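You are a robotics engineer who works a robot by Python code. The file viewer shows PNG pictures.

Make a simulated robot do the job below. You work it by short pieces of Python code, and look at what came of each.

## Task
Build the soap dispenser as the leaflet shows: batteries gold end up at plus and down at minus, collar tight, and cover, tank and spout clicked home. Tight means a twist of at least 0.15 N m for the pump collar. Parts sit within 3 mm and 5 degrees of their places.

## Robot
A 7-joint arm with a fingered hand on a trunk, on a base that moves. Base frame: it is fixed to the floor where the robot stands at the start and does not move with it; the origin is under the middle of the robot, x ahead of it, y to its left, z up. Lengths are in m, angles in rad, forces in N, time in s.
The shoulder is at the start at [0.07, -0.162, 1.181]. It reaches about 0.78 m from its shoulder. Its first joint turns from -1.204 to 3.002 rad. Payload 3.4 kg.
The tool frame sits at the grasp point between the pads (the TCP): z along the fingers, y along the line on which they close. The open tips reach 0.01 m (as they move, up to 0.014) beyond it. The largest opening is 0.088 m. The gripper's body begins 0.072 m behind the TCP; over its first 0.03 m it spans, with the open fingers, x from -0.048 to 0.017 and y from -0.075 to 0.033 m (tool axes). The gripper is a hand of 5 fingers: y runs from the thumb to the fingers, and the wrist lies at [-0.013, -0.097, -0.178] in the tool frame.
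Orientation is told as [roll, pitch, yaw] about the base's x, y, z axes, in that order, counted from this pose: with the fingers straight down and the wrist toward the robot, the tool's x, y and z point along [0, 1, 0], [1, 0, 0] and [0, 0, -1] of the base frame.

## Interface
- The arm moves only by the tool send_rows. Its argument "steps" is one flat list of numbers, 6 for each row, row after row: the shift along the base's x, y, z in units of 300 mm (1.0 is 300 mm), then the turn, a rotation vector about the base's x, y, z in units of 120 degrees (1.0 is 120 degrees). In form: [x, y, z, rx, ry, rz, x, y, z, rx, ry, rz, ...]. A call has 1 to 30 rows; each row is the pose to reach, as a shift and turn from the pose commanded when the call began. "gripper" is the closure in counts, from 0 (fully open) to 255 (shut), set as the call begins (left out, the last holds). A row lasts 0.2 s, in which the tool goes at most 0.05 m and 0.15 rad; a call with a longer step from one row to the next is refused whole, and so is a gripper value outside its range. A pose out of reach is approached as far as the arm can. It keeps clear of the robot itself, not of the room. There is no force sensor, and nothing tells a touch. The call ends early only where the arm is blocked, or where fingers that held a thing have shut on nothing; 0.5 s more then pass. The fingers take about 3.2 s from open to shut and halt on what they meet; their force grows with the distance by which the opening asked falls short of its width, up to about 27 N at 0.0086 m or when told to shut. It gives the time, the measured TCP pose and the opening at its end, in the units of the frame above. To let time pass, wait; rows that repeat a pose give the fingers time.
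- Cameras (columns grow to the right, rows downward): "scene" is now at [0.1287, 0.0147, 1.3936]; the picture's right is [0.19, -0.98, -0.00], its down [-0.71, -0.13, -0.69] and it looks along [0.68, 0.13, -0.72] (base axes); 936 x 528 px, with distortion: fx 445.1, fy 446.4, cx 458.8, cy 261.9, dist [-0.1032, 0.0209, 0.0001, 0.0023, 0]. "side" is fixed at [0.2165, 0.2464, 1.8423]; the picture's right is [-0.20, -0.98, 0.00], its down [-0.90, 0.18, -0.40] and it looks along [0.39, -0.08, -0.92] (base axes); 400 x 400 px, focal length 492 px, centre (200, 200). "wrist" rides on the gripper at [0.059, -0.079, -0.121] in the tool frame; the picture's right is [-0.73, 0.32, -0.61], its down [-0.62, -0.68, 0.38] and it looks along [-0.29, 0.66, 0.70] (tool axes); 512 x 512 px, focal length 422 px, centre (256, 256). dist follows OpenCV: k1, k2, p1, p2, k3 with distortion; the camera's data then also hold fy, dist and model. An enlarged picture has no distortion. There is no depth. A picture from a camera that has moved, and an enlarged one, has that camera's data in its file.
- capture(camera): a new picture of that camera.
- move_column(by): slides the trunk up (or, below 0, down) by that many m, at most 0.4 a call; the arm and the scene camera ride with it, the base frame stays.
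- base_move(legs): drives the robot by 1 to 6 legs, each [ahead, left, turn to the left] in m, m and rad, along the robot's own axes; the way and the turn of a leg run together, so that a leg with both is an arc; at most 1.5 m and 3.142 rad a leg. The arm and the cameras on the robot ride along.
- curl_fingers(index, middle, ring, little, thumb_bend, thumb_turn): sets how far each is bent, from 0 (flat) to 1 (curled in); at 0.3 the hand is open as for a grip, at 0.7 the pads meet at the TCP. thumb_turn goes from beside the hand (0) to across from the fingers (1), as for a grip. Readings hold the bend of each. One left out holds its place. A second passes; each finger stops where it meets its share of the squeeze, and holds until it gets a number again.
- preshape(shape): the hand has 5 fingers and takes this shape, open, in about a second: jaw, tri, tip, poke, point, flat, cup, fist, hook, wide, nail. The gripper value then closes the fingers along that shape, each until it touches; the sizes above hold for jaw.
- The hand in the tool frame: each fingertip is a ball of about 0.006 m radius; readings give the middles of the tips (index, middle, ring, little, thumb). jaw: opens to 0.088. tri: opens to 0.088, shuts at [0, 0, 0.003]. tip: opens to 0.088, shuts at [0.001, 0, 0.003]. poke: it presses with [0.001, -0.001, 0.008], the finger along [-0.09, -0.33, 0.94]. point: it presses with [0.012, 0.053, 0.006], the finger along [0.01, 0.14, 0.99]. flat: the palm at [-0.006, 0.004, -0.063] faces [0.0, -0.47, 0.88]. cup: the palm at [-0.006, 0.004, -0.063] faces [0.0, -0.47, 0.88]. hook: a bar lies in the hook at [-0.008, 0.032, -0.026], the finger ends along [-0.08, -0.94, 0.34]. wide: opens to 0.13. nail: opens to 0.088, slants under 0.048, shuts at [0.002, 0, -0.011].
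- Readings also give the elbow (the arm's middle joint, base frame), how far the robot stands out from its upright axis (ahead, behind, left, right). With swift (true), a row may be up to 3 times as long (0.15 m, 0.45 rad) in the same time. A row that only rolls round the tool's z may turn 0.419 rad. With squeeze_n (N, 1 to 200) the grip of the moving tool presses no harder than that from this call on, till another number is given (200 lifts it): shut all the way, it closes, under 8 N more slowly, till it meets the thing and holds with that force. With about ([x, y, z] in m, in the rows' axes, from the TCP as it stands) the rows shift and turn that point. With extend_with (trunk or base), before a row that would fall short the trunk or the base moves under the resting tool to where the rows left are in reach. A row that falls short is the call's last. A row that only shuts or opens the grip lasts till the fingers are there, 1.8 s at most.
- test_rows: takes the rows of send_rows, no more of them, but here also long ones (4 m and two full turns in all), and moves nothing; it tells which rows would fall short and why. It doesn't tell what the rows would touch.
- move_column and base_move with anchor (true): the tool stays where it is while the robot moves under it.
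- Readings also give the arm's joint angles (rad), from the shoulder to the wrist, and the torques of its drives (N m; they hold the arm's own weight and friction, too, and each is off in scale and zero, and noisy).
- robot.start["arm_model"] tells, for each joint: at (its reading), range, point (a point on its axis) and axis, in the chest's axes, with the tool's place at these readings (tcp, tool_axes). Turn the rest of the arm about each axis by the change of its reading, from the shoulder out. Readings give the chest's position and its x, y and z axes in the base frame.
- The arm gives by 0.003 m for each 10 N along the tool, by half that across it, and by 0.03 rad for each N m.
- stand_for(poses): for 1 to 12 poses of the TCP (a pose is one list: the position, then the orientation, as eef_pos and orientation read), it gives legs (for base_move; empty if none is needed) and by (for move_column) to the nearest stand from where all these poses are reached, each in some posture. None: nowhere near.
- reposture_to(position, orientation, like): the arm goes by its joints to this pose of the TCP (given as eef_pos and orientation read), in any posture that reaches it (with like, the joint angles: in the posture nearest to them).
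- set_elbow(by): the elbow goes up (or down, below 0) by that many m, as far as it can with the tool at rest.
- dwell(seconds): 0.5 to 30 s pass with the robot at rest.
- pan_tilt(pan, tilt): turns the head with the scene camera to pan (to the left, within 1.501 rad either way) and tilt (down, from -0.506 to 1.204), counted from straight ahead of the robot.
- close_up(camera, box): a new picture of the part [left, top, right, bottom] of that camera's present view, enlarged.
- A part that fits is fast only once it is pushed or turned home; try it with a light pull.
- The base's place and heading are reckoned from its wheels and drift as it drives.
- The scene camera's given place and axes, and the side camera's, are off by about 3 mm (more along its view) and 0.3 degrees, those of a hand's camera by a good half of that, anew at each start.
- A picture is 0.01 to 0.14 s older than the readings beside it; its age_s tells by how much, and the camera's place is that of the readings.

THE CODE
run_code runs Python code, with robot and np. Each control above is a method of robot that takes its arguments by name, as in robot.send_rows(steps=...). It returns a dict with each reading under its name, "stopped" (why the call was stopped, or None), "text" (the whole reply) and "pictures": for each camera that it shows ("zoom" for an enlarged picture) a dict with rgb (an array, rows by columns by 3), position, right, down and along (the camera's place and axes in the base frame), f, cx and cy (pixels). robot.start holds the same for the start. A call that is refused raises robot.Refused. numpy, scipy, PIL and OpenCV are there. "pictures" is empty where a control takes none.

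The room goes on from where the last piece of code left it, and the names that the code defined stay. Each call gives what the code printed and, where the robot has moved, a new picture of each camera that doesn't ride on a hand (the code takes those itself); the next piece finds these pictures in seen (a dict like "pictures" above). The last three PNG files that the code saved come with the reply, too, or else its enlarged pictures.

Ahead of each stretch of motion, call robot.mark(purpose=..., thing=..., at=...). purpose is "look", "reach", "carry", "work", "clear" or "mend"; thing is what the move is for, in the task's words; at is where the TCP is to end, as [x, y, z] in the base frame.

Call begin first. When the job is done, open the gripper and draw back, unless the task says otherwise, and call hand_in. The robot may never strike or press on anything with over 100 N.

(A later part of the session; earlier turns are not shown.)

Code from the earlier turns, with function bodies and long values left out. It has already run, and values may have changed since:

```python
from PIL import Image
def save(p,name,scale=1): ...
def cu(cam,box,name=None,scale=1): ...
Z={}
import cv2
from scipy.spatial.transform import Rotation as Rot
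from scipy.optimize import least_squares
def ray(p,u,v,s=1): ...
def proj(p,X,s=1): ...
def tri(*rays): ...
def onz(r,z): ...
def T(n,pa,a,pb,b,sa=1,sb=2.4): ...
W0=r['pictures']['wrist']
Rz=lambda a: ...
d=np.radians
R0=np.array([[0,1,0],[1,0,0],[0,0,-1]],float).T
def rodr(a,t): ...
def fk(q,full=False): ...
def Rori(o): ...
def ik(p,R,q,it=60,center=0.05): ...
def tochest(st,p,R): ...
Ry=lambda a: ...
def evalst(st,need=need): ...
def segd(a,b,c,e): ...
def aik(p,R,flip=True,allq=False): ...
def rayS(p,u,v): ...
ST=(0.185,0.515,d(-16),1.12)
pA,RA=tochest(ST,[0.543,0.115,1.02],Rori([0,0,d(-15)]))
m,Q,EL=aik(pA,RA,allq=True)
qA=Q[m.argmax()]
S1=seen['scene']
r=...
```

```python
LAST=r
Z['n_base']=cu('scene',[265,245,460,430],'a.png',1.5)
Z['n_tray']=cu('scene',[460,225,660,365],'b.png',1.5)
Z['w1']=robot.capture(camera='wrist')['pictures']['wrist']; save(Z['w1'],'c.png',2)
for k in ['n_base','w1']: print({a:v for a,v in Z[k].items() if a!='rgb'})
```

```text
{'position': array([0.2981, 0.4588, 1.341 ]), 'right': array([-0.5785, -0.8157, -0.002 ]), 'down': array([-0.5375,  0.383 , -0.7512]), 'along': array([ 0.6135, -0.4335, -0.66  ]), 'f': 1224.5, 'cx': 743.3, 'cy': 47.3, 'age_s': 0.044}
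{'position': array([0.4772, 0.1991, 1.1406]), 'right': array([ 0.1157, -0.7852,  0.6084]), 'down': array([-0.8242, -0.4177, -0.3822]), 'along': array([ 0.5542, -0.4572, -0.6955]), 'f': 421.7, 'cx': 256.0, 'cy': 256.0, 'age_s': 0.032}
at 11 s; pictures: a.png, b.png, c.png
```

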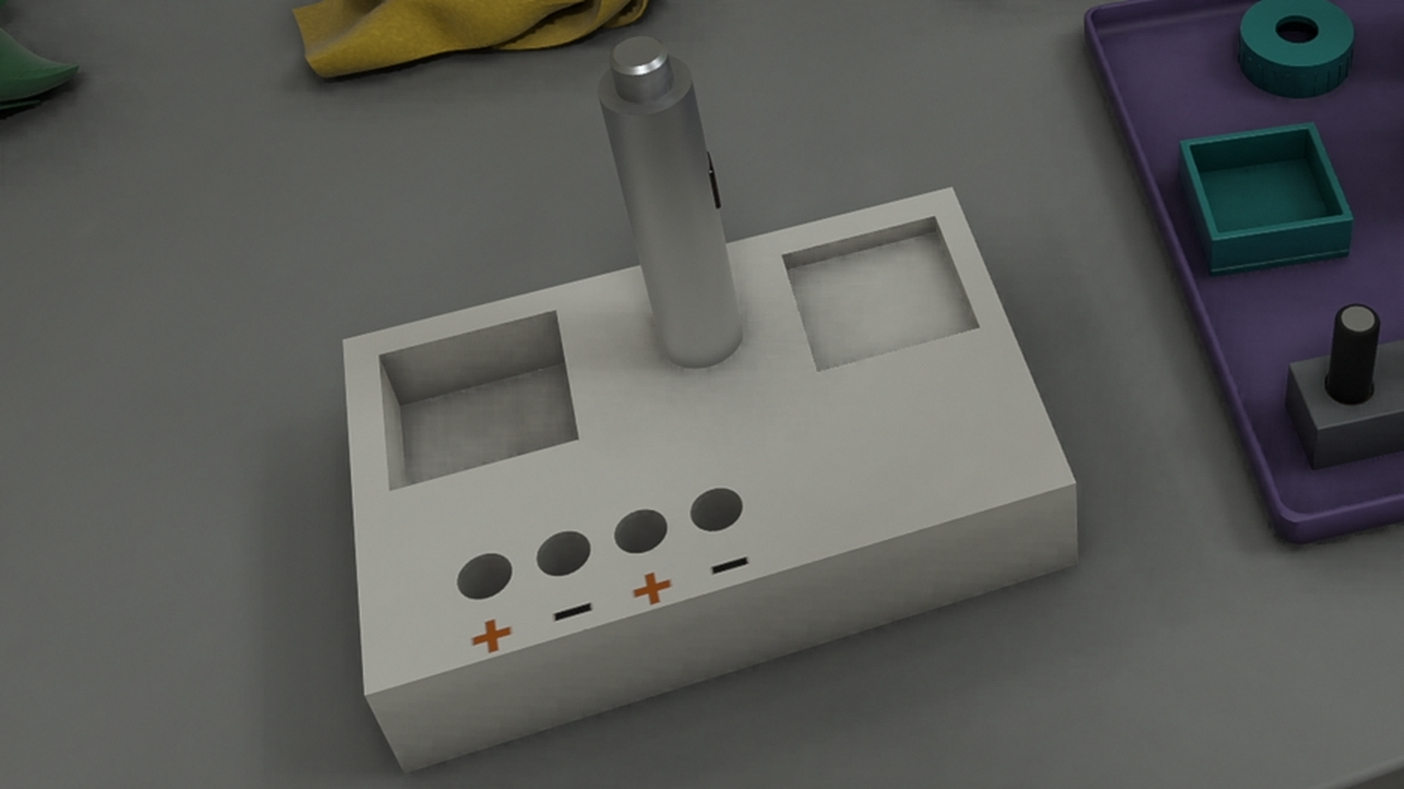

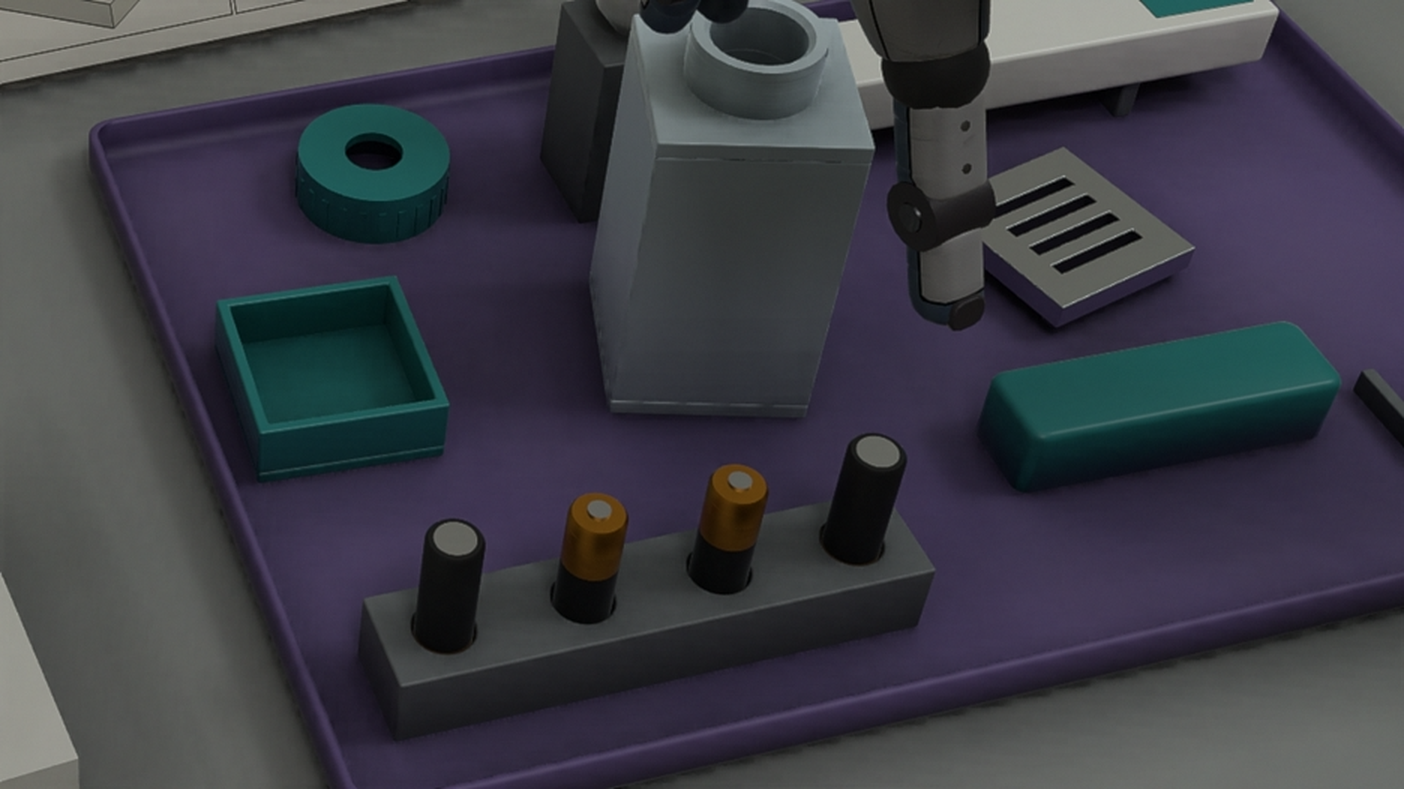

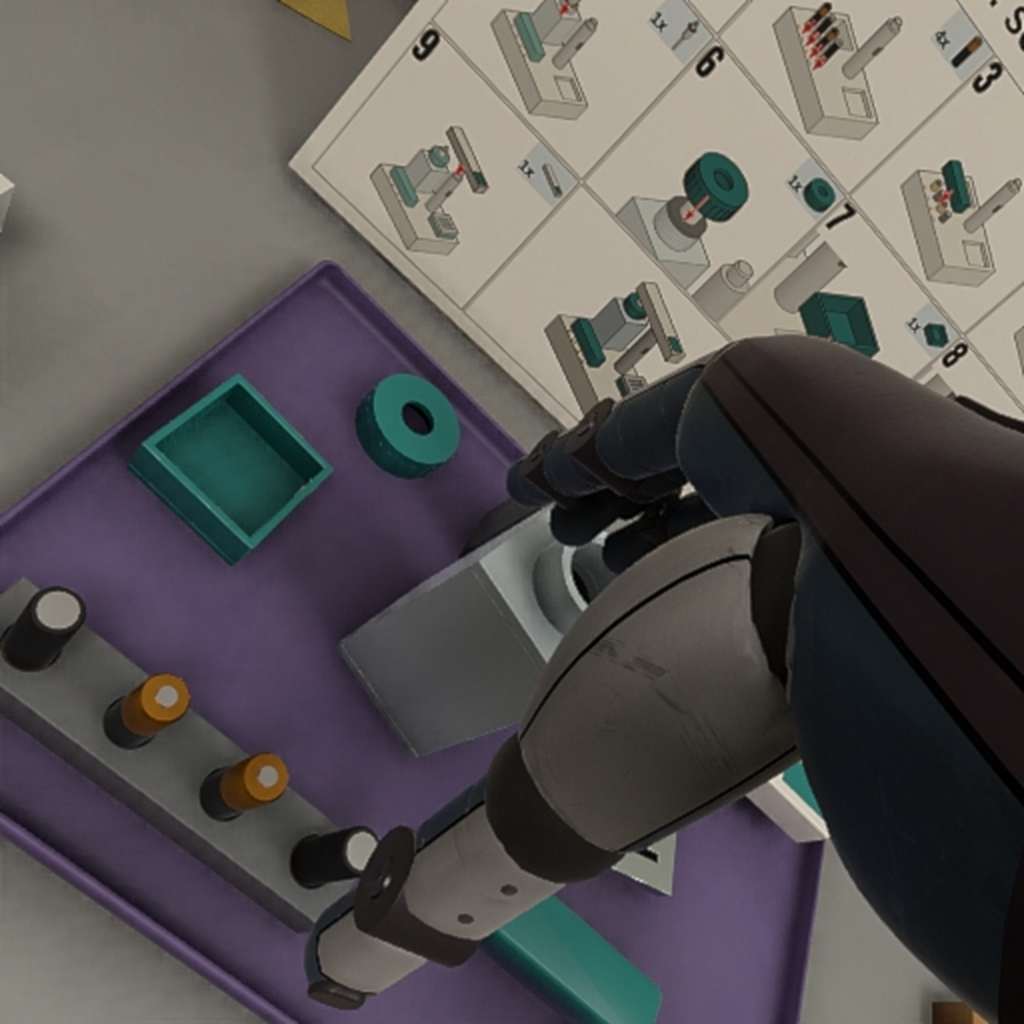

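```python
def ray(p,u,v,s=1):
    u=(u+0.5)/s; v=(v+0.5)/s
    dd=np.array(p['right'])*(u-p['cx'])/p['f']+np.array(p['down'])*(v-p['cy'])/p.get('fy',p['f'])+np.array(p['along'])
    return np.array(p['position'],float),dd/np.linalg.norm(dd)
def proj(p,X,s=1):
    dd=np.atleast_2d(X)-np.array(p['position']); z=dd@np.array(p['along'])
    u=dd@np.array(p['right'])/z*p['f']+p['cx']; v=dd@np.array(p['down'])/z*p.get('fy',p['f'])+p['cy']
    return np.c_[u,v]*s-0.5
def Rc(p):
    U,_,V=np.linalg.svd(np.c_[p['right'],p['down'],p['along']]); return U@V
def withpose(p,pos,R):
    q=dict(p); q['position']=pos; q['right'],q['down'],q['along']=R.T; return q
def mount(p,e):
    R=Rc(p); return withpose(p,p['position']+R@e[:3],R@Rot.from_rotvec(e[3:6]).as_matrix())
def drift(p,e):
    R=Rz(e[2]); c0=np.array([0.18,0.52,0]); return withpose(p,R@(p['position']-c0)+c0+[e[0],e[1],0],R@Rc(p))
Z['w0']=W0
OBS={
's_bat':(1,dict(b1=(229,101),b2=(358,161),b3=(492,222),b4=(631,286),rFL=(155,207),rFR=(661,450),rBR=(719,368),rFRb=(660,503))),
't_bat':(2.4,dict(b1=(155,296),b2=(364,326),b3=(574,356),b4=(786,385),rFL=(57,423),rFR=(848,536),rBR=(867,391),rFRb=(838,576),rBL=(79,281))),
's_base':(1,dict(FR=(565,431),BR=(768,209),FRb=(583,513),dFL=(533,262),dFR=(654,302),dBR=(732,220),dBL=(615,181),h4=(376,296),h3=(328,278),h2=(281,261),tFR=(371,207))),
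't_base':(2.4,dict(FL=(62,696),FR=(838,740),BR=(886,284),BL=(148,245),FRb=(852,795),FLb=(104,751),tFL=(146,465),tFR=(352,477),tBR=(382,292),tBL=(180,281),dFL=(629,488),dFR=(828,498),dBR=(847,320),dBL=(652,310),h1=(209,607),h2=(292,611),h3=(376,616),h4=(459,621),peg=(441,178),tBLb=(204,321))),
's_base2':(1.5,dict(FL=(298,468),FR=(845,673),BR=(1094,403),BL=(583,236),FRb=(869,773),FLb=(341,568),tFL=(474,354),tFR=(611,401),tBL=(587,261),dFL=(807,467),dFR=(953,517),dBR=(1049,416),dBL=(908,369),h1=(445,447),h2=(501,467),h3=(558,488),h4=(617,510),peg=(689,54),sh=(698,90),tBLb=(606,322),dBLb=(912,389))),
'n_base':(1.5,dict(FL=(365,695),FR=(1075,483),BR=(952,187),BL=(343,340),FRb=(1077,564),FLb=(405,772),tFL=(389,490),tFR=(579,439),tBR=(556,310),tBL=(379,354),dFL=(818,371),dFR=(979,327),dBR=(936,216),dBL=(781,255),h1=(484,576),h2=(564,553),h3=(641,531),h4=(716,509),peg=(639,53),sh=(646,84),tBLb=(400,404),b1=(1357,319),rFL=(1316,429),rBL=(1289,364),pFL=(1210,239),pFR=(1353,220),pBR=(1314,123),pBL=(1180,141),collar=(1297,29))),
's_tank':(1,dict(kFL=(427,217),kFR=(540,298),kBR=(650,223),kBL=(537,148),kFLb=(420,406),kFRb=(522,487),neck=(541,186),collar=(474,186),pFL=(195,272),pFR=(302,325),pBR=(378,250),pBL=(273,201),ptop=(653,32),pfl=(645,95))),
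't_tank':(2.4,dict(kFL=(358,596),kFR=(635,715),kBR=(749,472),kBL=(478,359),kFLb=(321,811),kFRb=(577,919),neck=(564,496),collar=(221,281),ptop=(644,91),pfl=(625,168))),
't_tray':(2.4,dict(pFL=(139,772),pFR=(474,837),pBR=(538,540),pBL=(211,479),collar=(667,242))),
's_right':(1,dict(gFL=(353,235),gFR=(472,262),gBR=(485,175),gBL=(371,151),sFL=(600,141),sFR=(677,170),sBR=(687,144),sBL=(611,116))),
't_right':(2.4,dict(gFL=(280,603),gFR=(516,581),gBR=(471,365),gBL=(238,386),sFL=(685,243),sFR=(843,265),sBR=(845,190),sBL=(688,170))),
'n_tray':(1.5,dict(b1=(455,538),b2=(599,509),b3=(740,480),b4=(877,451),rFL=(401,686),rFR=(934,569),rBL=(364,600),rFRb=(919,625),pFL=(262,432),pFR=(448,403),pBR=(395,276),pBL=(216,300),collar=(374,151),kFL=(657,143),kFR=(874,148),kFLb=(611,413),kFRb=(805,417),gFL=(1062,308),gFR=(1194,248),gBR=(1064,148),sFL=(1157,18),neck=(759,34))),
'w1':(2,dict(b1=(59,610),b2=(167,696),b3=(267,775),pFL=(141,445),pFR=(247,549),pBR=(332,469),pBL=(239,374),collar=(417,417),kFL=(479,563),kFLb=(340,645),kFRb=(416,757),BR=(14,185),rBL=(23,577),gFR=(671,895))),
'w0':(1.8,dict(FR=(321,188),BR=(419,151),FRb=(304,219),h4=(256,66),h3=(237,41),h2=(217,15),dFL=(326,101),dFR=(369,157),dBR=(404,144),dBL=(361,90),b1=(434,279),b2=(459,320),b3=(487,361),collar=(548,291))),
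}
def camkind(k): return {'t':'side','s':'sold','n':'snew','w':'wrist'}[k[0]]
def BA(verbose=True):
    names=sorted({n for k in OBS for n in OBS[k][1]})
    names=[n for n in names if sum(n in OBS[k][1] for k in OBS)>=2]
    X0=np.array([tri(*[ray(Z[k],*OBS[k][1][n],OBS[k][0]) for k in OBS if n in OBS[k][1]])[0] for n in names])
    grp={}
    for k in OBS: grp.setdefault(tuple(np.round(Z[k]['position'],4)),len(grp))
    G=len(grp)
    def cams(x):
        o={}
        for k in OBS:
            kd=camkind(k); g=grp[tuple(np.round(Z[k]['position'],4))]
            e={'side':x[0:6],'sold':x[6:12],'snew':x[6:12],'wrist':x[12:18]}[kd]+x[21+6*g:27+6*g]
            p=mount(Z[k],e)
            if kd in('side','sold') or k=='w0': p=drift(p,x[18:21])
            o[k]=p
        return o
    sig=np.r_[[.003,.003,.005,.005,.005,.005]*2,[.0017,.0017,.003,.003,.003,.003],[.01,.01,.02],[.0004,.0004,.0004,.0015,.0015,.0015]*G]
    n0=len(sig)
    def f(x):
        C=cams(x); X=dict(zip(names,x[n0:].reshape(-1,3))); res=[x[:n0]/sig]
        for k in OBS:
            s,ob=OBS[k]; nn=[n for n in ob if n in X]
            res.append(((proj(C[k],np.array([X[n] for n in nn]),s)-np.array([ob[n] for n in nn]))/1.0).ravel())
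        return np.concatenate(res)
    sol=least_squares(f,np.r_[np.zeros(n0),X0.ravel()],loss='soft_l1',x_scale=0.001)
    x=sol.x; X=dict(zip(names,x[n0:].reshape(-1,3)))
    sd=np.sqrt(np.diag(np.linalg.inv(sol.jac.T@sol.jac)))
    if verbose:
        print('rms',np.sqrt(np.mean(sol.fun[n0:]**2))); print('side',x[:6]*1e3,'\nscene',x[6:12]*1e3,'\nwrist',x[12:18]*1e3,sd[12:18]*1e3,'\ndrift',x[18:21]*1e3)
    return x,X,cams(x),dict(zip(names,sd[n0:].reshape(-1,3)))
xb,X,C,SD=BA()
for n in X: print(n,X[n],np.round(SD[n]*1e3,1))
```

```text
rms 0.860150503690693
side [-2.5291  0.2192 -0.219   1.3254 -0.9598 -0.5413] 
scene [-0.681   1.1465  0.3728 -0.0695 -1.5119 -3.7602] 
wrist [ 0.3582  0.2609 -0.4366 -1.2314 -1.3326 -0.1104] [1.4254 1.4983 2.1739 2.1417 2.3667 2.2591] 
drift [-6.7285  0.6396 -4.5333]
BL [0.7538 0.4406 0.8879] [2.1 1.8 2.6]
BR [0.7007 0.2458 0.8882] [1.9 1.7 2.5]
FL [0.6266 0.4751 0.888 ] [1.9 1.8 2.6]
FLb [0.6261 0.475  0.8471] [2.  1.9 2.8]
FR [0.5737 0.2802 0.8881] [1.8 1.7 2.5]
FRb [0.573  0.2805 0.8474] [1.8 1.7 2.6]
b1 [0.5639 0.1805 0.905 ] [1.8 1.7 2.4]
b2 [0.5514 0.1469 0.9048] [1.8 1.7 2.4]
b3 [0.5388 0.1132 0.9049] [1.8 1.8 2.4]
b4 [0.5263 0.0794 0.905 ] [1.8 1.8 2.4]
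collar [0.7163 0.0766 0.8675] [2.  1.8 2.6]
dBL [0.7063 0.3091 0.8878] [1.9 1.7 2.5]
dBR [0.6921 0.2578 0.888 ] [1.9 1.7 2.5]
dFL [0.6549 0.3226 0.8884] [1.8 1.7 2.5]
dFR [0.6414 0.2715 0.8885] [1.8 1.7 2.5]
gBL [ 0.6075 -0.0475  0.8626] [2.1 2.1 2.9]
gBR [ 0.6019 -0.099   0.8627] [2.1 2.2 2.7]
gFL [ 0.5562 -0.0418  0.8627] [2.  2.1 2.7]
gFR [ 0.5506 -0.093   0.863 ] [2.  2.2 2.7]
h1 [0.6436 0.4354 0.8882] [1.9 1.8 2.6]
h2 [0.6378 0.414  0.8885] [1.9 1.7 2.5]
h3 [0.6319 0.3927 0.8886] [1.8 1.7 2.5]
h4 [0.6264 0.3716 0.8881] [1.8 1.7 2.5]
kBL [0.6497 0.0486 0.9471] [1.9 1.8 2.4]
kBR [0.6174 0.0064 0.9473] [1.9 1.9 2.5]
kFL [0.6079 0.0811 0.9467] [1.8 1.8 2.4]
kFLb [0.6072 0.081  0.8509] [1.9 1.8 2.6]
kFR [0.5752 0.0387 0.947 ] [1.9 1.9 2.4]
kFRb [0.5754 0.038  0.8505] [1.9 1.9 2.6]
neck [0.6128 0.0437 0.9617] [1.9 1.8 2.3]
pBL [0.6892 0.1552 0.8698] [1.9 1.7 2.6]
pBR [0.6686 0.1082 0.8697] [1.9 1.8 2.6]
pFL [0.6426 0.176  0.87  ] [1.9 1.7 2.6]
pFR [0.6217 0.1288 0.8702] [1.9 1.8 2.6]
peg [0.6888 0.346  1.0081] [1.8 1.6 2.2]
pfl [0.68   0.0136 0.9522] [2.  1.9 2.5]
ptop [0.6796 0.0138 0.9805] [2.  1.9 2.4]
rBL [0.5818 0.1906 0.8722] [1.8 1.7 2.5]
rBR [0.5334 0.0598 0.8721] [1.9 1.9 2.6]
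rFL [0.5567 0.1998 0.8719] [1.8 1.7 2.5]
rFR [0.5083 0.0693 0.8718] [1.9 1.9 2.5]
rFRb [0.5077 0.0693 0.8518] [1.9 1.9 2.7]
sBL [ 0.628  -0.1511  0.8857] [2.2 2.4 2.9]
sBR [ 0.6161 -0.1828  0.8862] [2.3 2.5 2.9]
sFL [ 0.611  -0.1447  0.8862] [2.1 2.3 2.7]
sFR [ 0.5987 -0.1762  0.8869] [2.2 2.5 2.9]
sh [0.6885 0.346  0.9966] [1.9 1.6 2.3]
tBL [0.7409 0.4332 0.8882] [2.1 1.8 2.6]
tBLb [0.741  0.4329 0.863 ] [2.1 1.8 2.7]
tBR [0.7264 0.38   0.8881] [2.1 1.7 2.7]
tFL [0.688  0.4476 0.8881] [2.  1.8 2.6]
tFR [0.6731 0.3943 0.8885] [1.9 1.7 2.5]
at 11 s; pictures: none, as the robot has not moved
```

```python
from scipy.spatial.transform import Slerp
from scipy.ndimage import gaussian_filter1d
CMD={'p':np.array(LAST['eef_pos'],float),'R':Rot.from_euler('xyz',[0,0,-0.29+d(1)])}
LOG=[]
def E(yaw,roll=0,pitch=0): return Rot.from_euler('xyz',[d(roll),d(pitch),d(yaw)])
def show(r):
    global LAST
    LAST=r; LOG.append({k:v for k,v in r.items() if k not in('pictures','text')}|{'cmd':CMD['p'].copy(),'cmdR':CMD['R']})
    print('t',r['time'],'stop',r['stopped'],'pos',r['eef_pos'],'err mm',np.round((np.array(r['eef_pos'])-CMD['p'])*1e3,1),'ori',np.round(np.degrees(r['orientation']),2),'w',r['gripper_width'],'\n   q',r['joint angles'],'tau',r['joint torques'],'chest z',r['chest position'][2])
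def torows(ps,Rs): return [float(v) for p,R in zip(ps,Rs) for v in np.r_[(p-CMD['p'])/0.3,(R*CMD['R'].inv()).as_rotvec()/d(120)]]
def send(ps,Rs,**kw):
    r=robot.send_rows(steps=torows(ps,Rs),**kw)
    if r['stopped'] is None: CMD['p']=np.array(ps[-1]);CMD['R']=Rs[-1]
    else:
        print(r['text']); CMD['p']=np.array(r['eef_pos'],float);CMD['R']=Rot.from_euler('xyz',r['orientation'])
    show(r); return r
def plan(wps,v=0.035,w=0.11,nmin=2,blend=0.012):
    P_=[CMD['p']];R_=[CMD['R']]
    for wp in wps:
        if isinstance(wp,tuple) and len(wp)==2: P_.append(np.array(wp[0],float));R_.append(wp[1])
        else: P_.append(np.array(wp,float));R_.append(R_[-1])
    P_=np.array(P_)
    L=np.array([max(np.linalg.norm(P_[i+1]-P_[i])/v,(R_[i+1]*R_[i].inv()).magnitude()/w,1e-6) for i in range(len(P_)-1)]); S=np.r_[0,np.cumsum(L)]
    ss=np.linspace(0,S[-1],600); D=np.c_[[np.interp(ss,S,P_[:,k]) for k in range(3)]].T
    if len(wps)>1 and blend>0:
        sg=blend/v/(ss[1]-ss[0]); ext=np.r_[2*D[0]-D[:0:-1],D,2*D[-1]-D[-2::-1]]; D=gaussian_filter1d(ext,sg,axis=0)[599:1199]
    n=max(nmin,int(np.ceil(S[-1]+1.5))) if S[-1]>1 else nmin
    vel=np.minimum(1,np.minimum(np.arange(n)+0.6,n-np.arange(n)-0.6)/2.0); s=np.cumsum(vel)/vel.sum()*S[-1]; s=np.minimum(s,S[-1])
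    ps=np.c_[[np.interp(s,ss,D[:,k]) for k in range(3)]].T; ps[-1]=P_[-1]
    sl=Slerp(S,Rot.concatenate(R_)); return list(ps),[sl(t) for t in s]
def go(wps,v=0.035,w=0.11,nmin=2,blend=0.012,test=False,**kw):
    ps,Rs=plan(wps,v,w,nmin,blend)
    if test: print(len(ps),robot.test_rows(steps=torows(ps,Rs))['text']); return
    return send(ps,Rs,**kw)
def grip(g,**kw): return send([CMD['p']],[CMD['R']],gripper=int(g),**kw)
def G(w): return int(round(255*(1-w/0.088)))
def mark(pu,th,at): robot.mark(purpose=pu,thing=th,at=[float(v) for v in at])
def box(cam,X,half):
    p=robot.capture(camera=cam)['pictures'][cam]
    dd=Rc(p).T@(np.array(X)-p['position'])
    if 'dist' in p:
        K=np.array([[p['f'],0,p['cx']],[0,p['fy'],p['cy']],[0,0,1]]); u,v=cv2.projectPoints(dd[None],np.zeros(3),np.zeros(3),K,np.array(p['dist']))[0][0,0]
    else: u,v=proj(p,X)[0]
    H,W_=p['rgb'].shape[:2]; u=np.clip(u,half,W_-half);v=np.clip(v,half,H-half)
    return [int(u-half),int(v-half),int(u+half),int(v+half)]
def look(cam,X,half,name=None,s=1): return cu(cam,box(cam,X,half),name,s)
YB=-15.2
def tcp_for(obj,off,R): return np.array(obj)-R.as_matrix()@R0@np.array(off)
tgt=tcp_for(X['b3'],[-0.002,0,0.022],E(YB))
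mark('reach','battery',tgt)
r=robot.preshape(shape='tri'); print(r['bend'],r['fingertips'])
go([(tgt,E(YB))],test=True)
r=go([(tgt,E(YB))],v=0.012,gripper=G(0.032)); print(r['bend'],r['fingertips'],r['pictures'].keys())
Z['w2']=robot.capture(camera='wrist')['pictures']['wrist']; save(Z['w2'],'a.png',2)
Z['n2']=look('scene',X['b3']+[0,0,0.015],55,'b.png',1.5)
```

```text
[0.31, 0.3, 0.93, 0.93, 0.3, 0.97] [[0.0069, 0.0496, 0.0021], [-0.0073, 0.0502, 0.003], [-0.0219, -0.0058, -0.0437], [-0.0299, -0.0068, -0.0481], [-0.0005, -0.0496, 0.0004]]
5 every row is in reach
fingertips at the last pose, as now bent (base frame): [[0.587, 0.108, 0.924], [0.585, 0.095, 0.923], [0.527, 0.096, 0.97], [0.524, 0.088, 0.974], [0.49, 0.128, 0.925]]
t 14.2 stop None pos [0.5391, 0.1154, 0.9264] err mm [-0.2  0.3 -0.5] ori [ -0.17   0.06 -15.13] w 0.0291 
   q [2.019, 1.368, -2.135, 2.145, 1.072, -0.974, 0.918] tau [9.35, -2.81, 3.64, 0.08, -0.33, 0.41, -0.09] chest z 1.1198
[0.56, 0.55, 0.95, 0.96, 0.57, 1.0] [[0.0074, 0.022, 0.0032], [-0.0064, 0.022, 0.0027], [-0.0207, -0.0066, -0.0468], [-0.0306, -0.0068, -0.0524], [0.0006, -0.0218, 0.0031]] dict_keys([])
at 14 s; pictures: scene, side, a.png, b.png
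```

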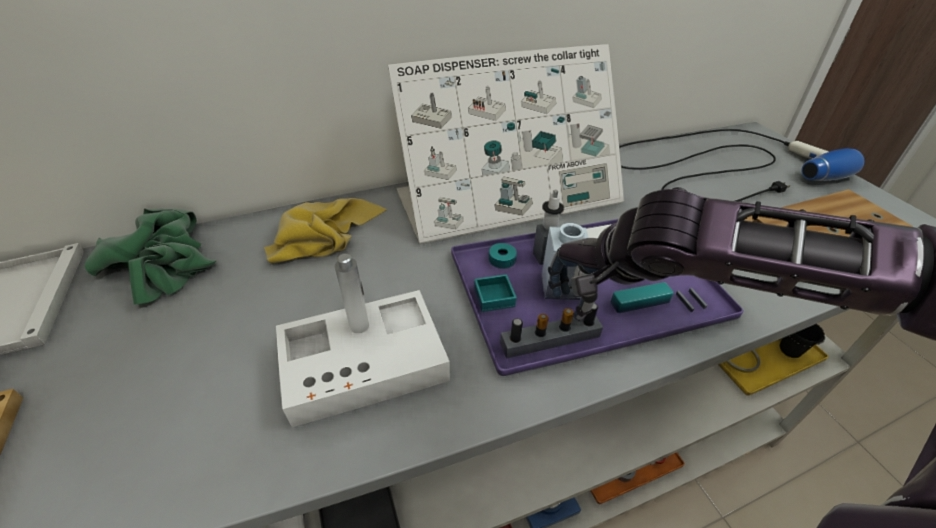

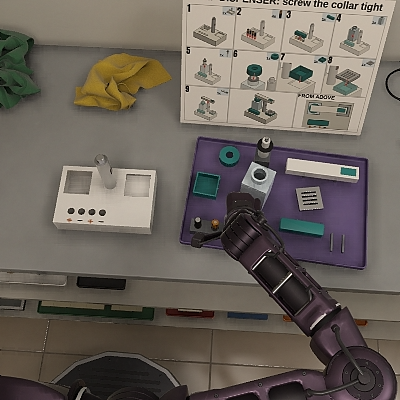

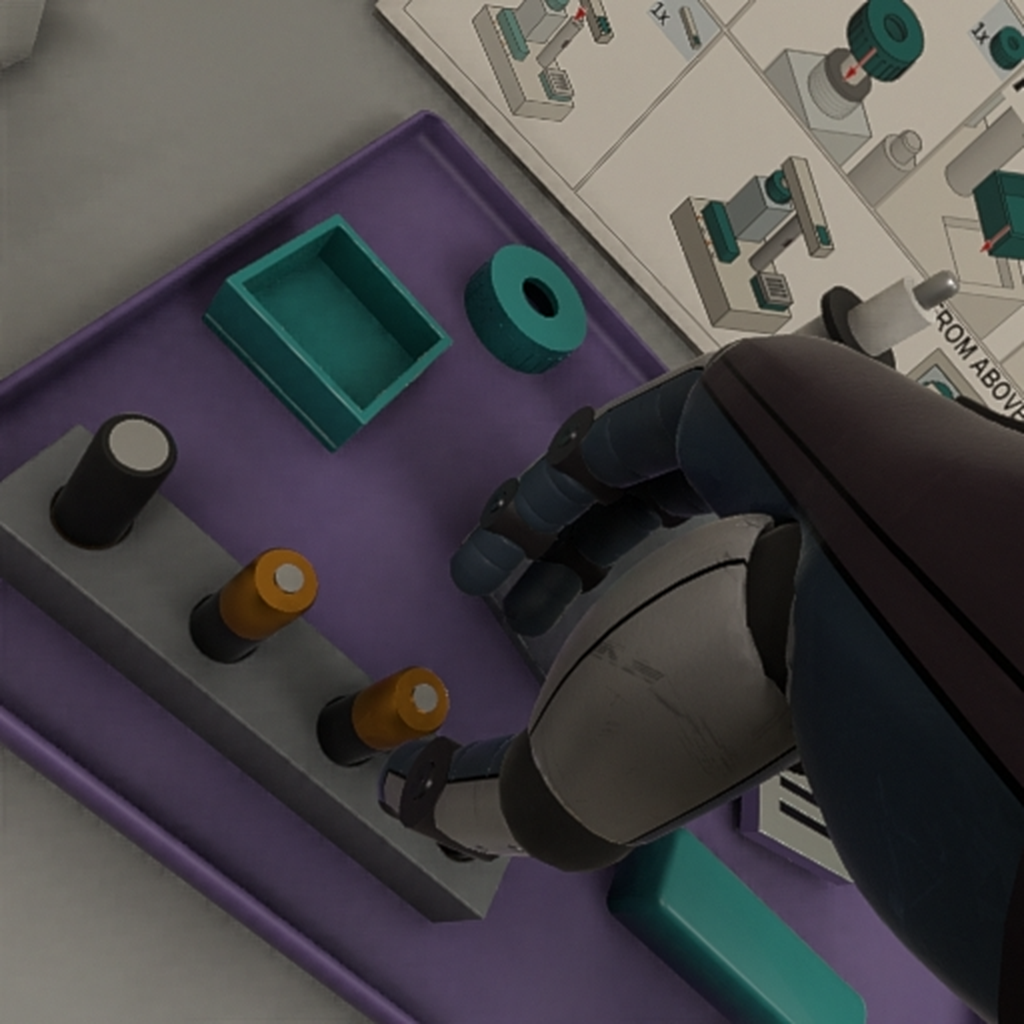

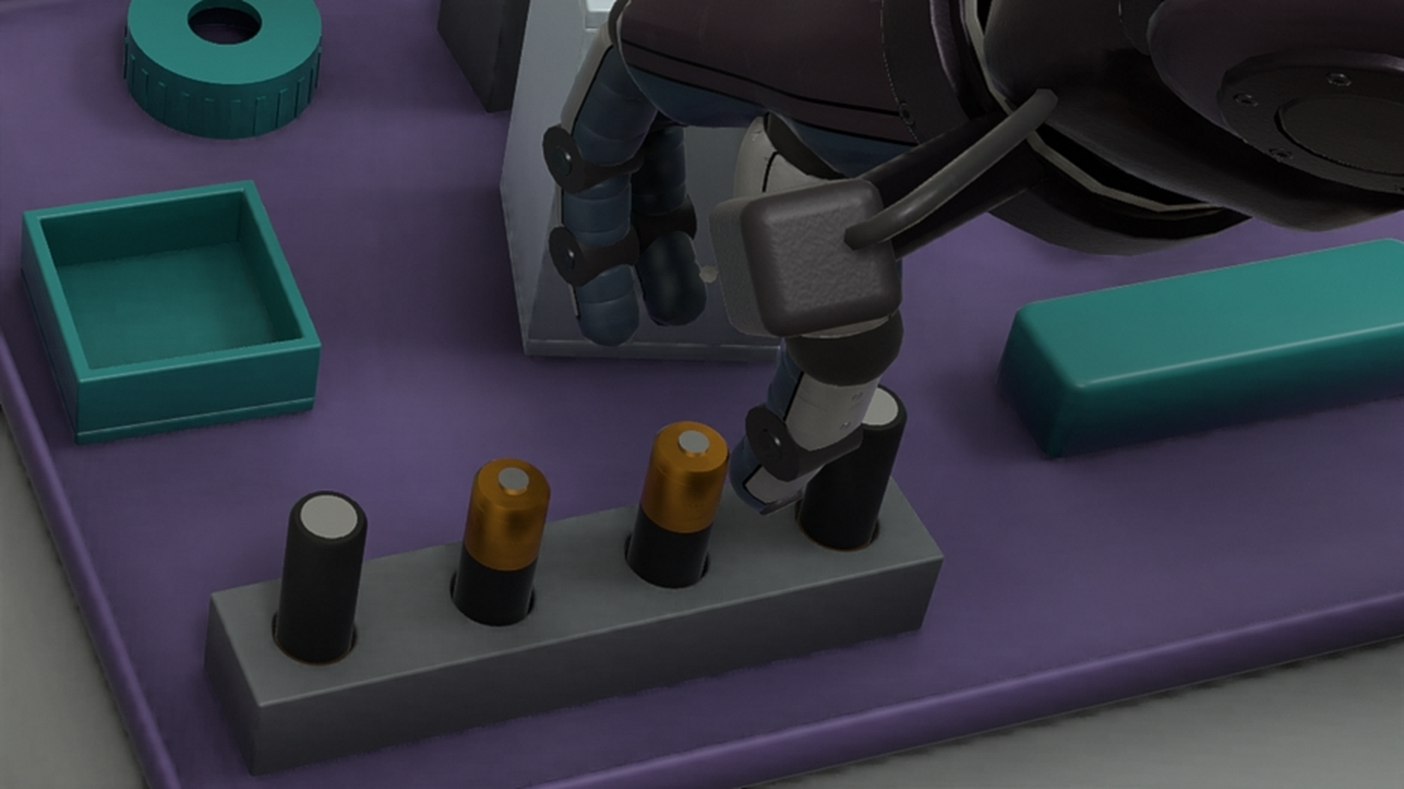

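```python
OBS['w2']=(2,dict(b1=(139,444),b2=(288,577),b3=(424,697),pFL=(225,281),pFR=(360,420),pBR=(453,342),pBL=(337,215),collar=(540,297),rBL=(79,425),rFR=(484,919),rFRb=(433,922),ptop=(951,282)))
OBS['n2']=(1.5,dict(b1=(329,516),b2=(513,479),b3=(694,441),rFL=(258,703),rFR=(943,557),rBL=(211,594),rFRb=(922,628),pFL=(78,380),pFR=(320,344),pBR=(253,181),pBL=(22,212),collar=(225,21),kFLb=(525,355)))
xb,X,C,SD=BA()
for n in ['b1','b2','b3','b4','h1','h4','FL','FR']: print(n,X[n],np.round(SD[n]*1e3,1))
def tipsW(r=None):
    r=r or LAST; return np.array(r['eef_pos'])+np.array(r['fingertips'])@Rori(r['orientation']).T
def canvas(p,s): return cv2.resize(np.ascontiguousarray(p['rgb']).astype(np.uint8),None,fx=s,fy=s,interpolation=cv2.INTER_CUBIC)
def drawtips(im,p,s,rad=0.006):
    for t in tipsW():
        u=proj(p,t,s)[0]; rr=rad/((t-p['position'])@p['along'])*p['f']*s
        cv2.circle(im,(int(u[0]*16),int(u[1]*16)),int(rr*16),(255,255,0),1,cv2.LINE_AA,4)
def gam(im,g=0.65): return (255*(im/255.)**g).astype(np.uint8)
im=gam(canvas(C['w2'],2)); drawtips(im,C['w2'],2); Image.fromarray(im[400:950,250:800]).resize((1100,1100)).save('a.png')
im=gam(canvas(C['n2'],1.5)); drawtips(im,C['n2'],1.5); Image.fromarray(im[100:650,450:1000]).resize((1100,1100)).save('b.png')
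```

```text
rms 0.8917262810362843
side [-2.512   0.2753 -1.4138  1.5685 -1.2948 -0.1693] 
scene [-0.8685  1.0151 -0.0279 -0.6409 -1.3177 -3.5169] 
wrist [ 0.3774  0.673  -0.4038 -0.4997 -1.9544  0.4808] [1.4133 1.5759 2.1816 1.8852 2.2004 2.1684] 
drift [-6.9294  0.2664 -4.6438]
b1 [0.5643 0.1804 0.9041] [1.8 1.6 2.2]
b2 [0.5517 0.1466 0.9038] [1.8 1.7 2.3]
b3 [0.5391 0.1129 0.904 ] [1.8 1.7 2.3]
b4 [0.5265 0.0791 0.9041] [1.8 1.7 2.3]
h1 [0.6444 0.4358 0.887 ] [1.9 1.7 2.4]
h4 [0.6271 0.3719 0.887 ] [1.8 1.7 2.4]
FL [0.6274 0.4757 0.8868] [1.9 1.8 2.4]
FR [0.5742 0.2803 0.887 ] [1.8 1.6 2.3]
at 14 s; pictures: a.png, b.png
```

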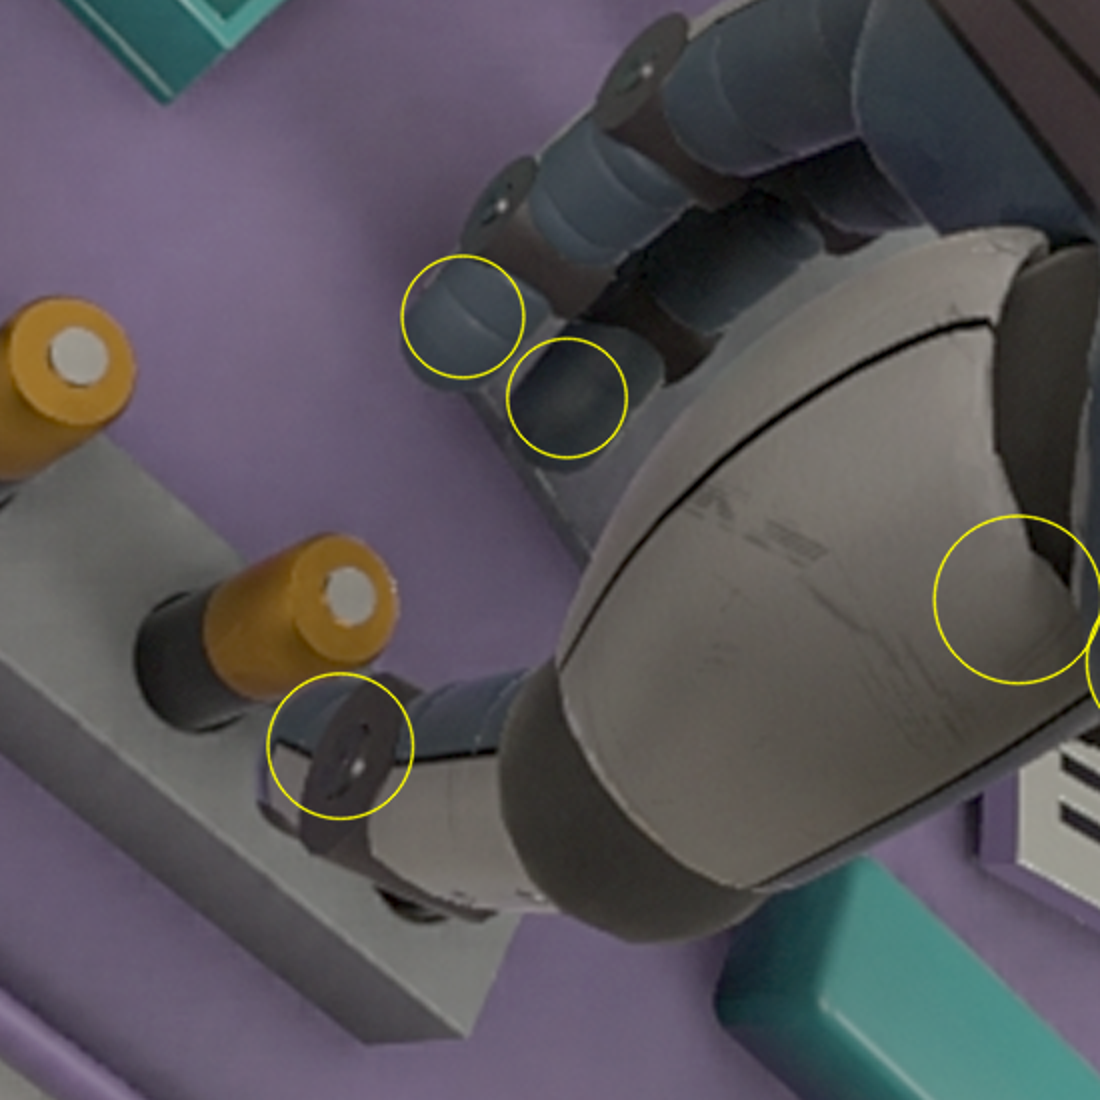

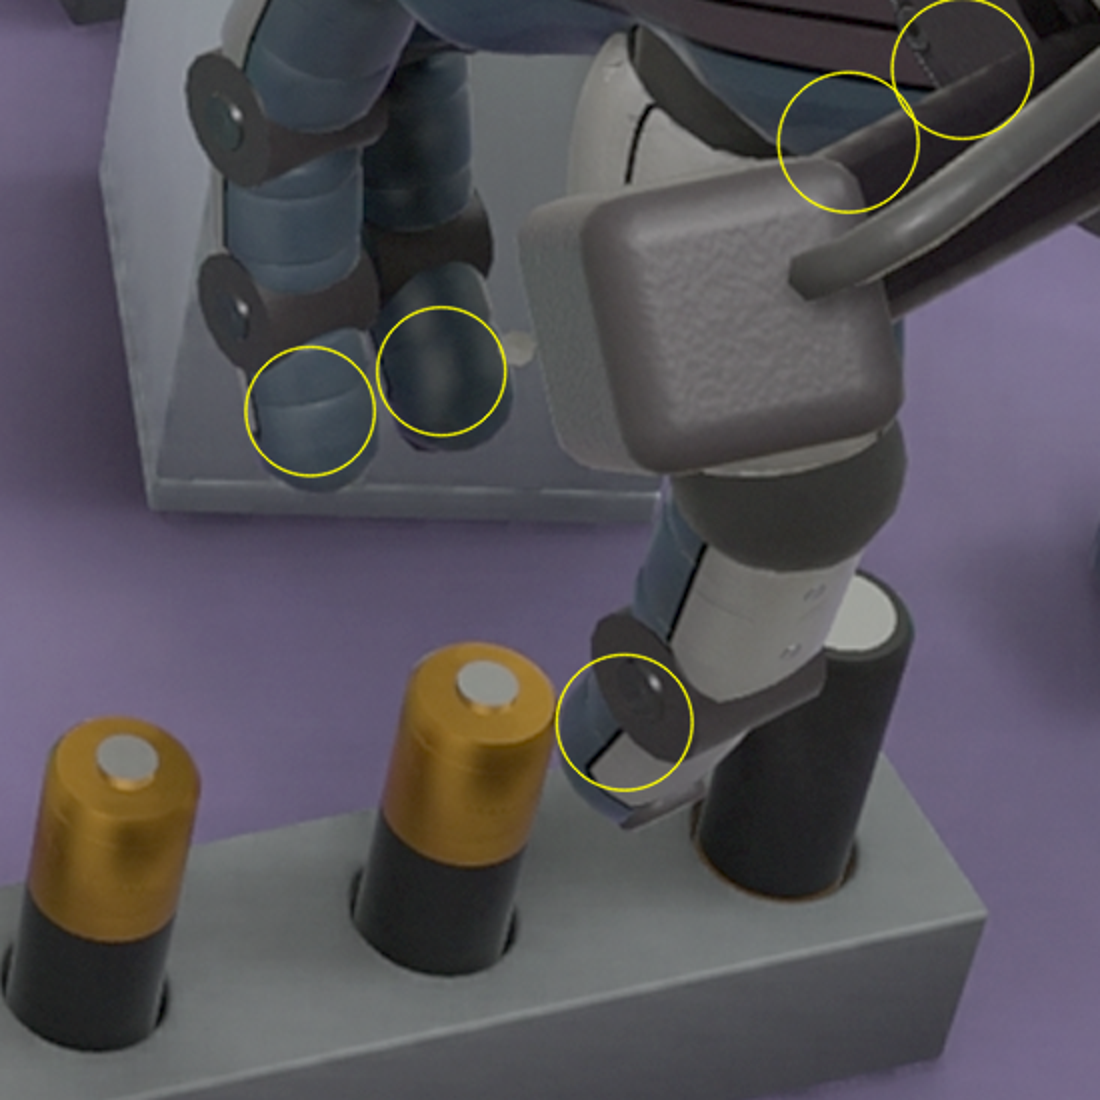

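```python
tgt=tcp_for(X['b3'],[0.0005,0.001,-0.004],E(YB))
mark('reach','battery',tgt)
r=go([tgt],v=0.012)
Z['w3']=robot.capture(camera='wrist')['pictures']['wrist']
r=grip(255,squeeze_n=10); print(r['bend'],r['fingertips'])
Z['w4']=look('wrist',X['b3']-[0,0,0.02],110,'a.png',2)
Z['n4']=look('scene',X['b3']-[0,0,0.01],44,'b.png',1.5)
```

```text
t 15.4 stop None pos [0.5367, 0.1122, 0.8992] err mm [-1.3 -0.5 -0.8] ori [ -0.17   0.06 -15.13] w 0.0291 
   q [1.946, 1.365, -2.154, 2.133, 0.988, -0.911, 0.962] tau [9.3, -2.79, 3.61, 0.38, -0.34, 0.36, -0.03] chest z 1.1198
t 17.1 stop None pos [0.5368, 0.1123, 0.8995] err mm [-1.2 -0.4 -0.5] ori [ -0.17   0.06 -15.13] w 0.0031 
   q [1.946, 1.367, -2.154, 2.133, 0.988, -0.911, 0.962] tau [9.72, -2.45, 3.56, 0.08, -0.26, 0.26, -0.13] chest z 1.1198
[0.64, 0.68, 0.97, 0.98, 0.69, 1.0] [[0.0075, 0.011, 0.0048], [-0.007, 0.0084, 0.0031], [-0.021, -0.0059, -0.0489], [-0.0299, -0.0076, -0.0543], [-0.0007, -0.0091, 0.0029]]
at 17 s; pictures: scene, side, a.png, b.png
```

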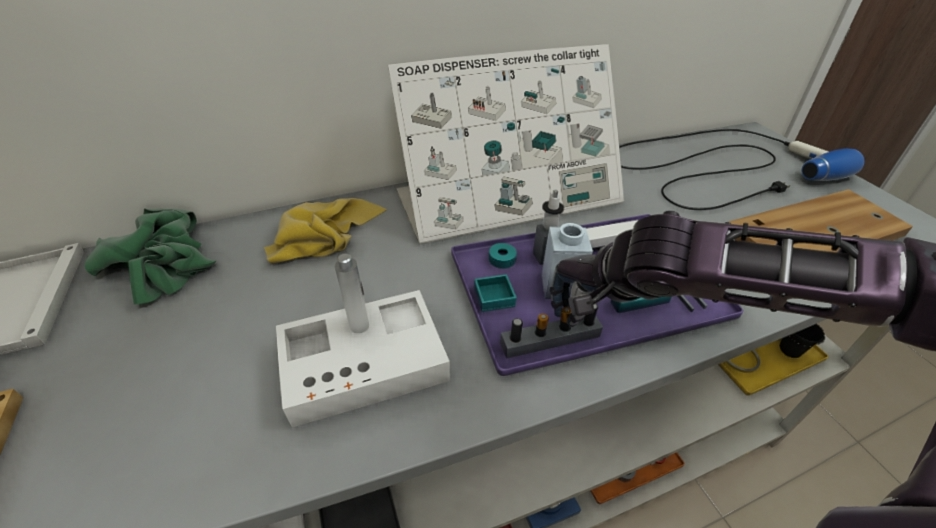

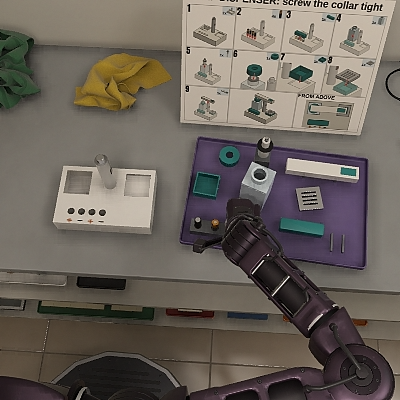

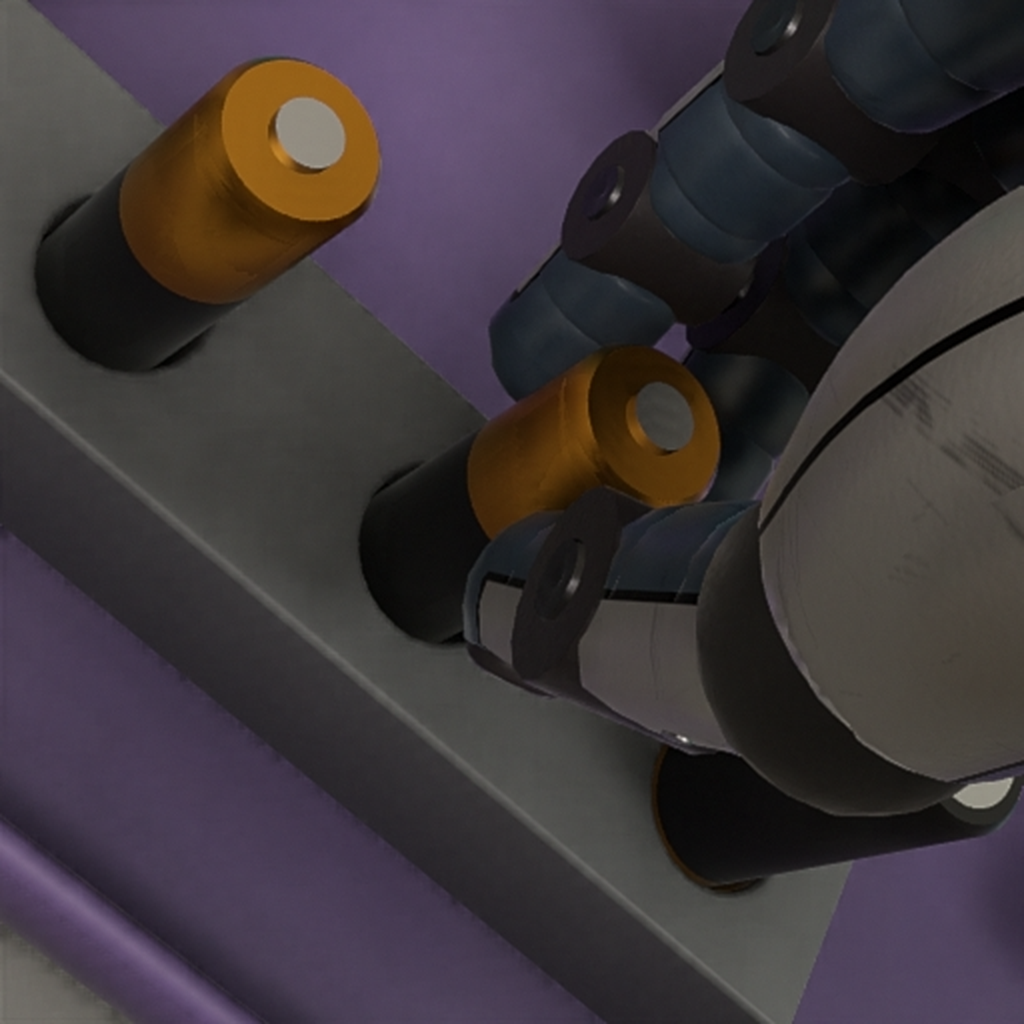

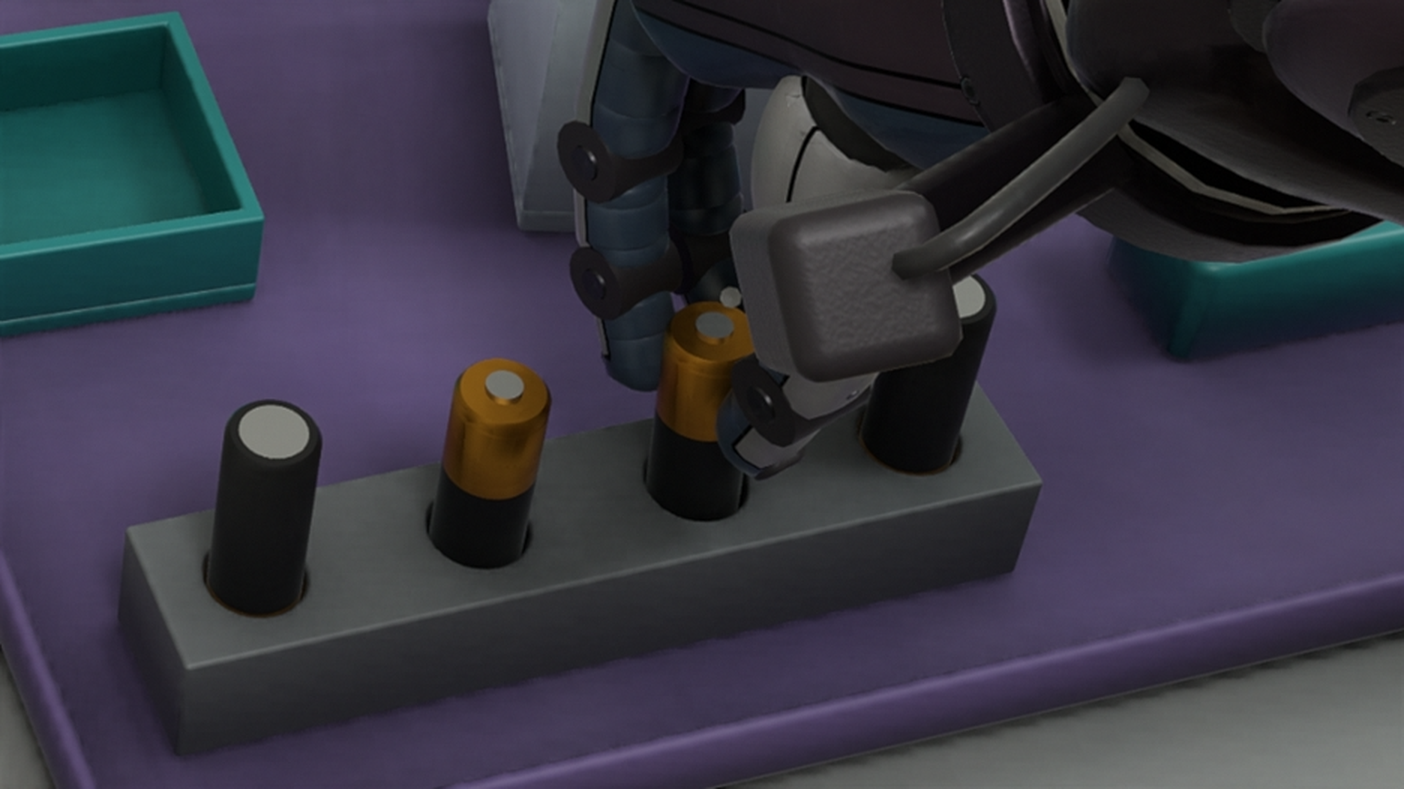

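```python
p=CMD['p'].copy()
tgt=tcp_for(X['h1'],[0.0,0.002,0.046+0.012],E(YB))
mark('carry','battery',tgt)
wps=[p+[0,0,0.075],[0.605,0.36,0.975],tgt+[0,0,0.018],tgt]
go(wps,v=0.028,test=True)
r=go(wps,v=0.028); print(r['bend'],r['fingertips'])
Z['w5']=robot.capture(camera='wrist')['pictures']['wrist']; save(Z['w5'],'a.png',2)
Z['w5z']=look('wrist',X['h1']+[0,0,0.025],110,'b.png',2)
Z['n5']=look('scene',X['h2']+[0,0,0.02],60,'c.png',1.5)
```

```text
18 every row is in reach
fingertips at the last pose, as now bent (base frame): [[0.654, 0.441, 0.94], [0.647, 0.427, 0.941], [0.63, 0.417, 0.993], [0.627, 0.409, 0.998], [0.632, 0.437, 0.941]]
t 21.9 stop None pos [0.6415, 0.4345, 0.9431] err mm [-1.  -1.9 -1.9] ori [ -0.17   0.06 -15.13] w 0.0017 
   q [2.002, 0.218, -2.033, 2.011, 1.138, -1.208, 1.899] tau [16.73, 1.27, 3.11, -0.55, -0.39, -0.18, -0.15] chest z 1.1217
[0.63, 0.7, 1.0, 1.0, 0.7, 1.0] [[0.0082, 0.0113, 0.0043], [-0.0075, 0.0064, 0.0033], [-0.0216, -0.0044, -0.0552], [-0.0305, -0.0056, -0.0588], [0.0012, -0.0075, 0.0023]]
at 22 s; pictures: scene, side, a.png, b.png, c.png
```

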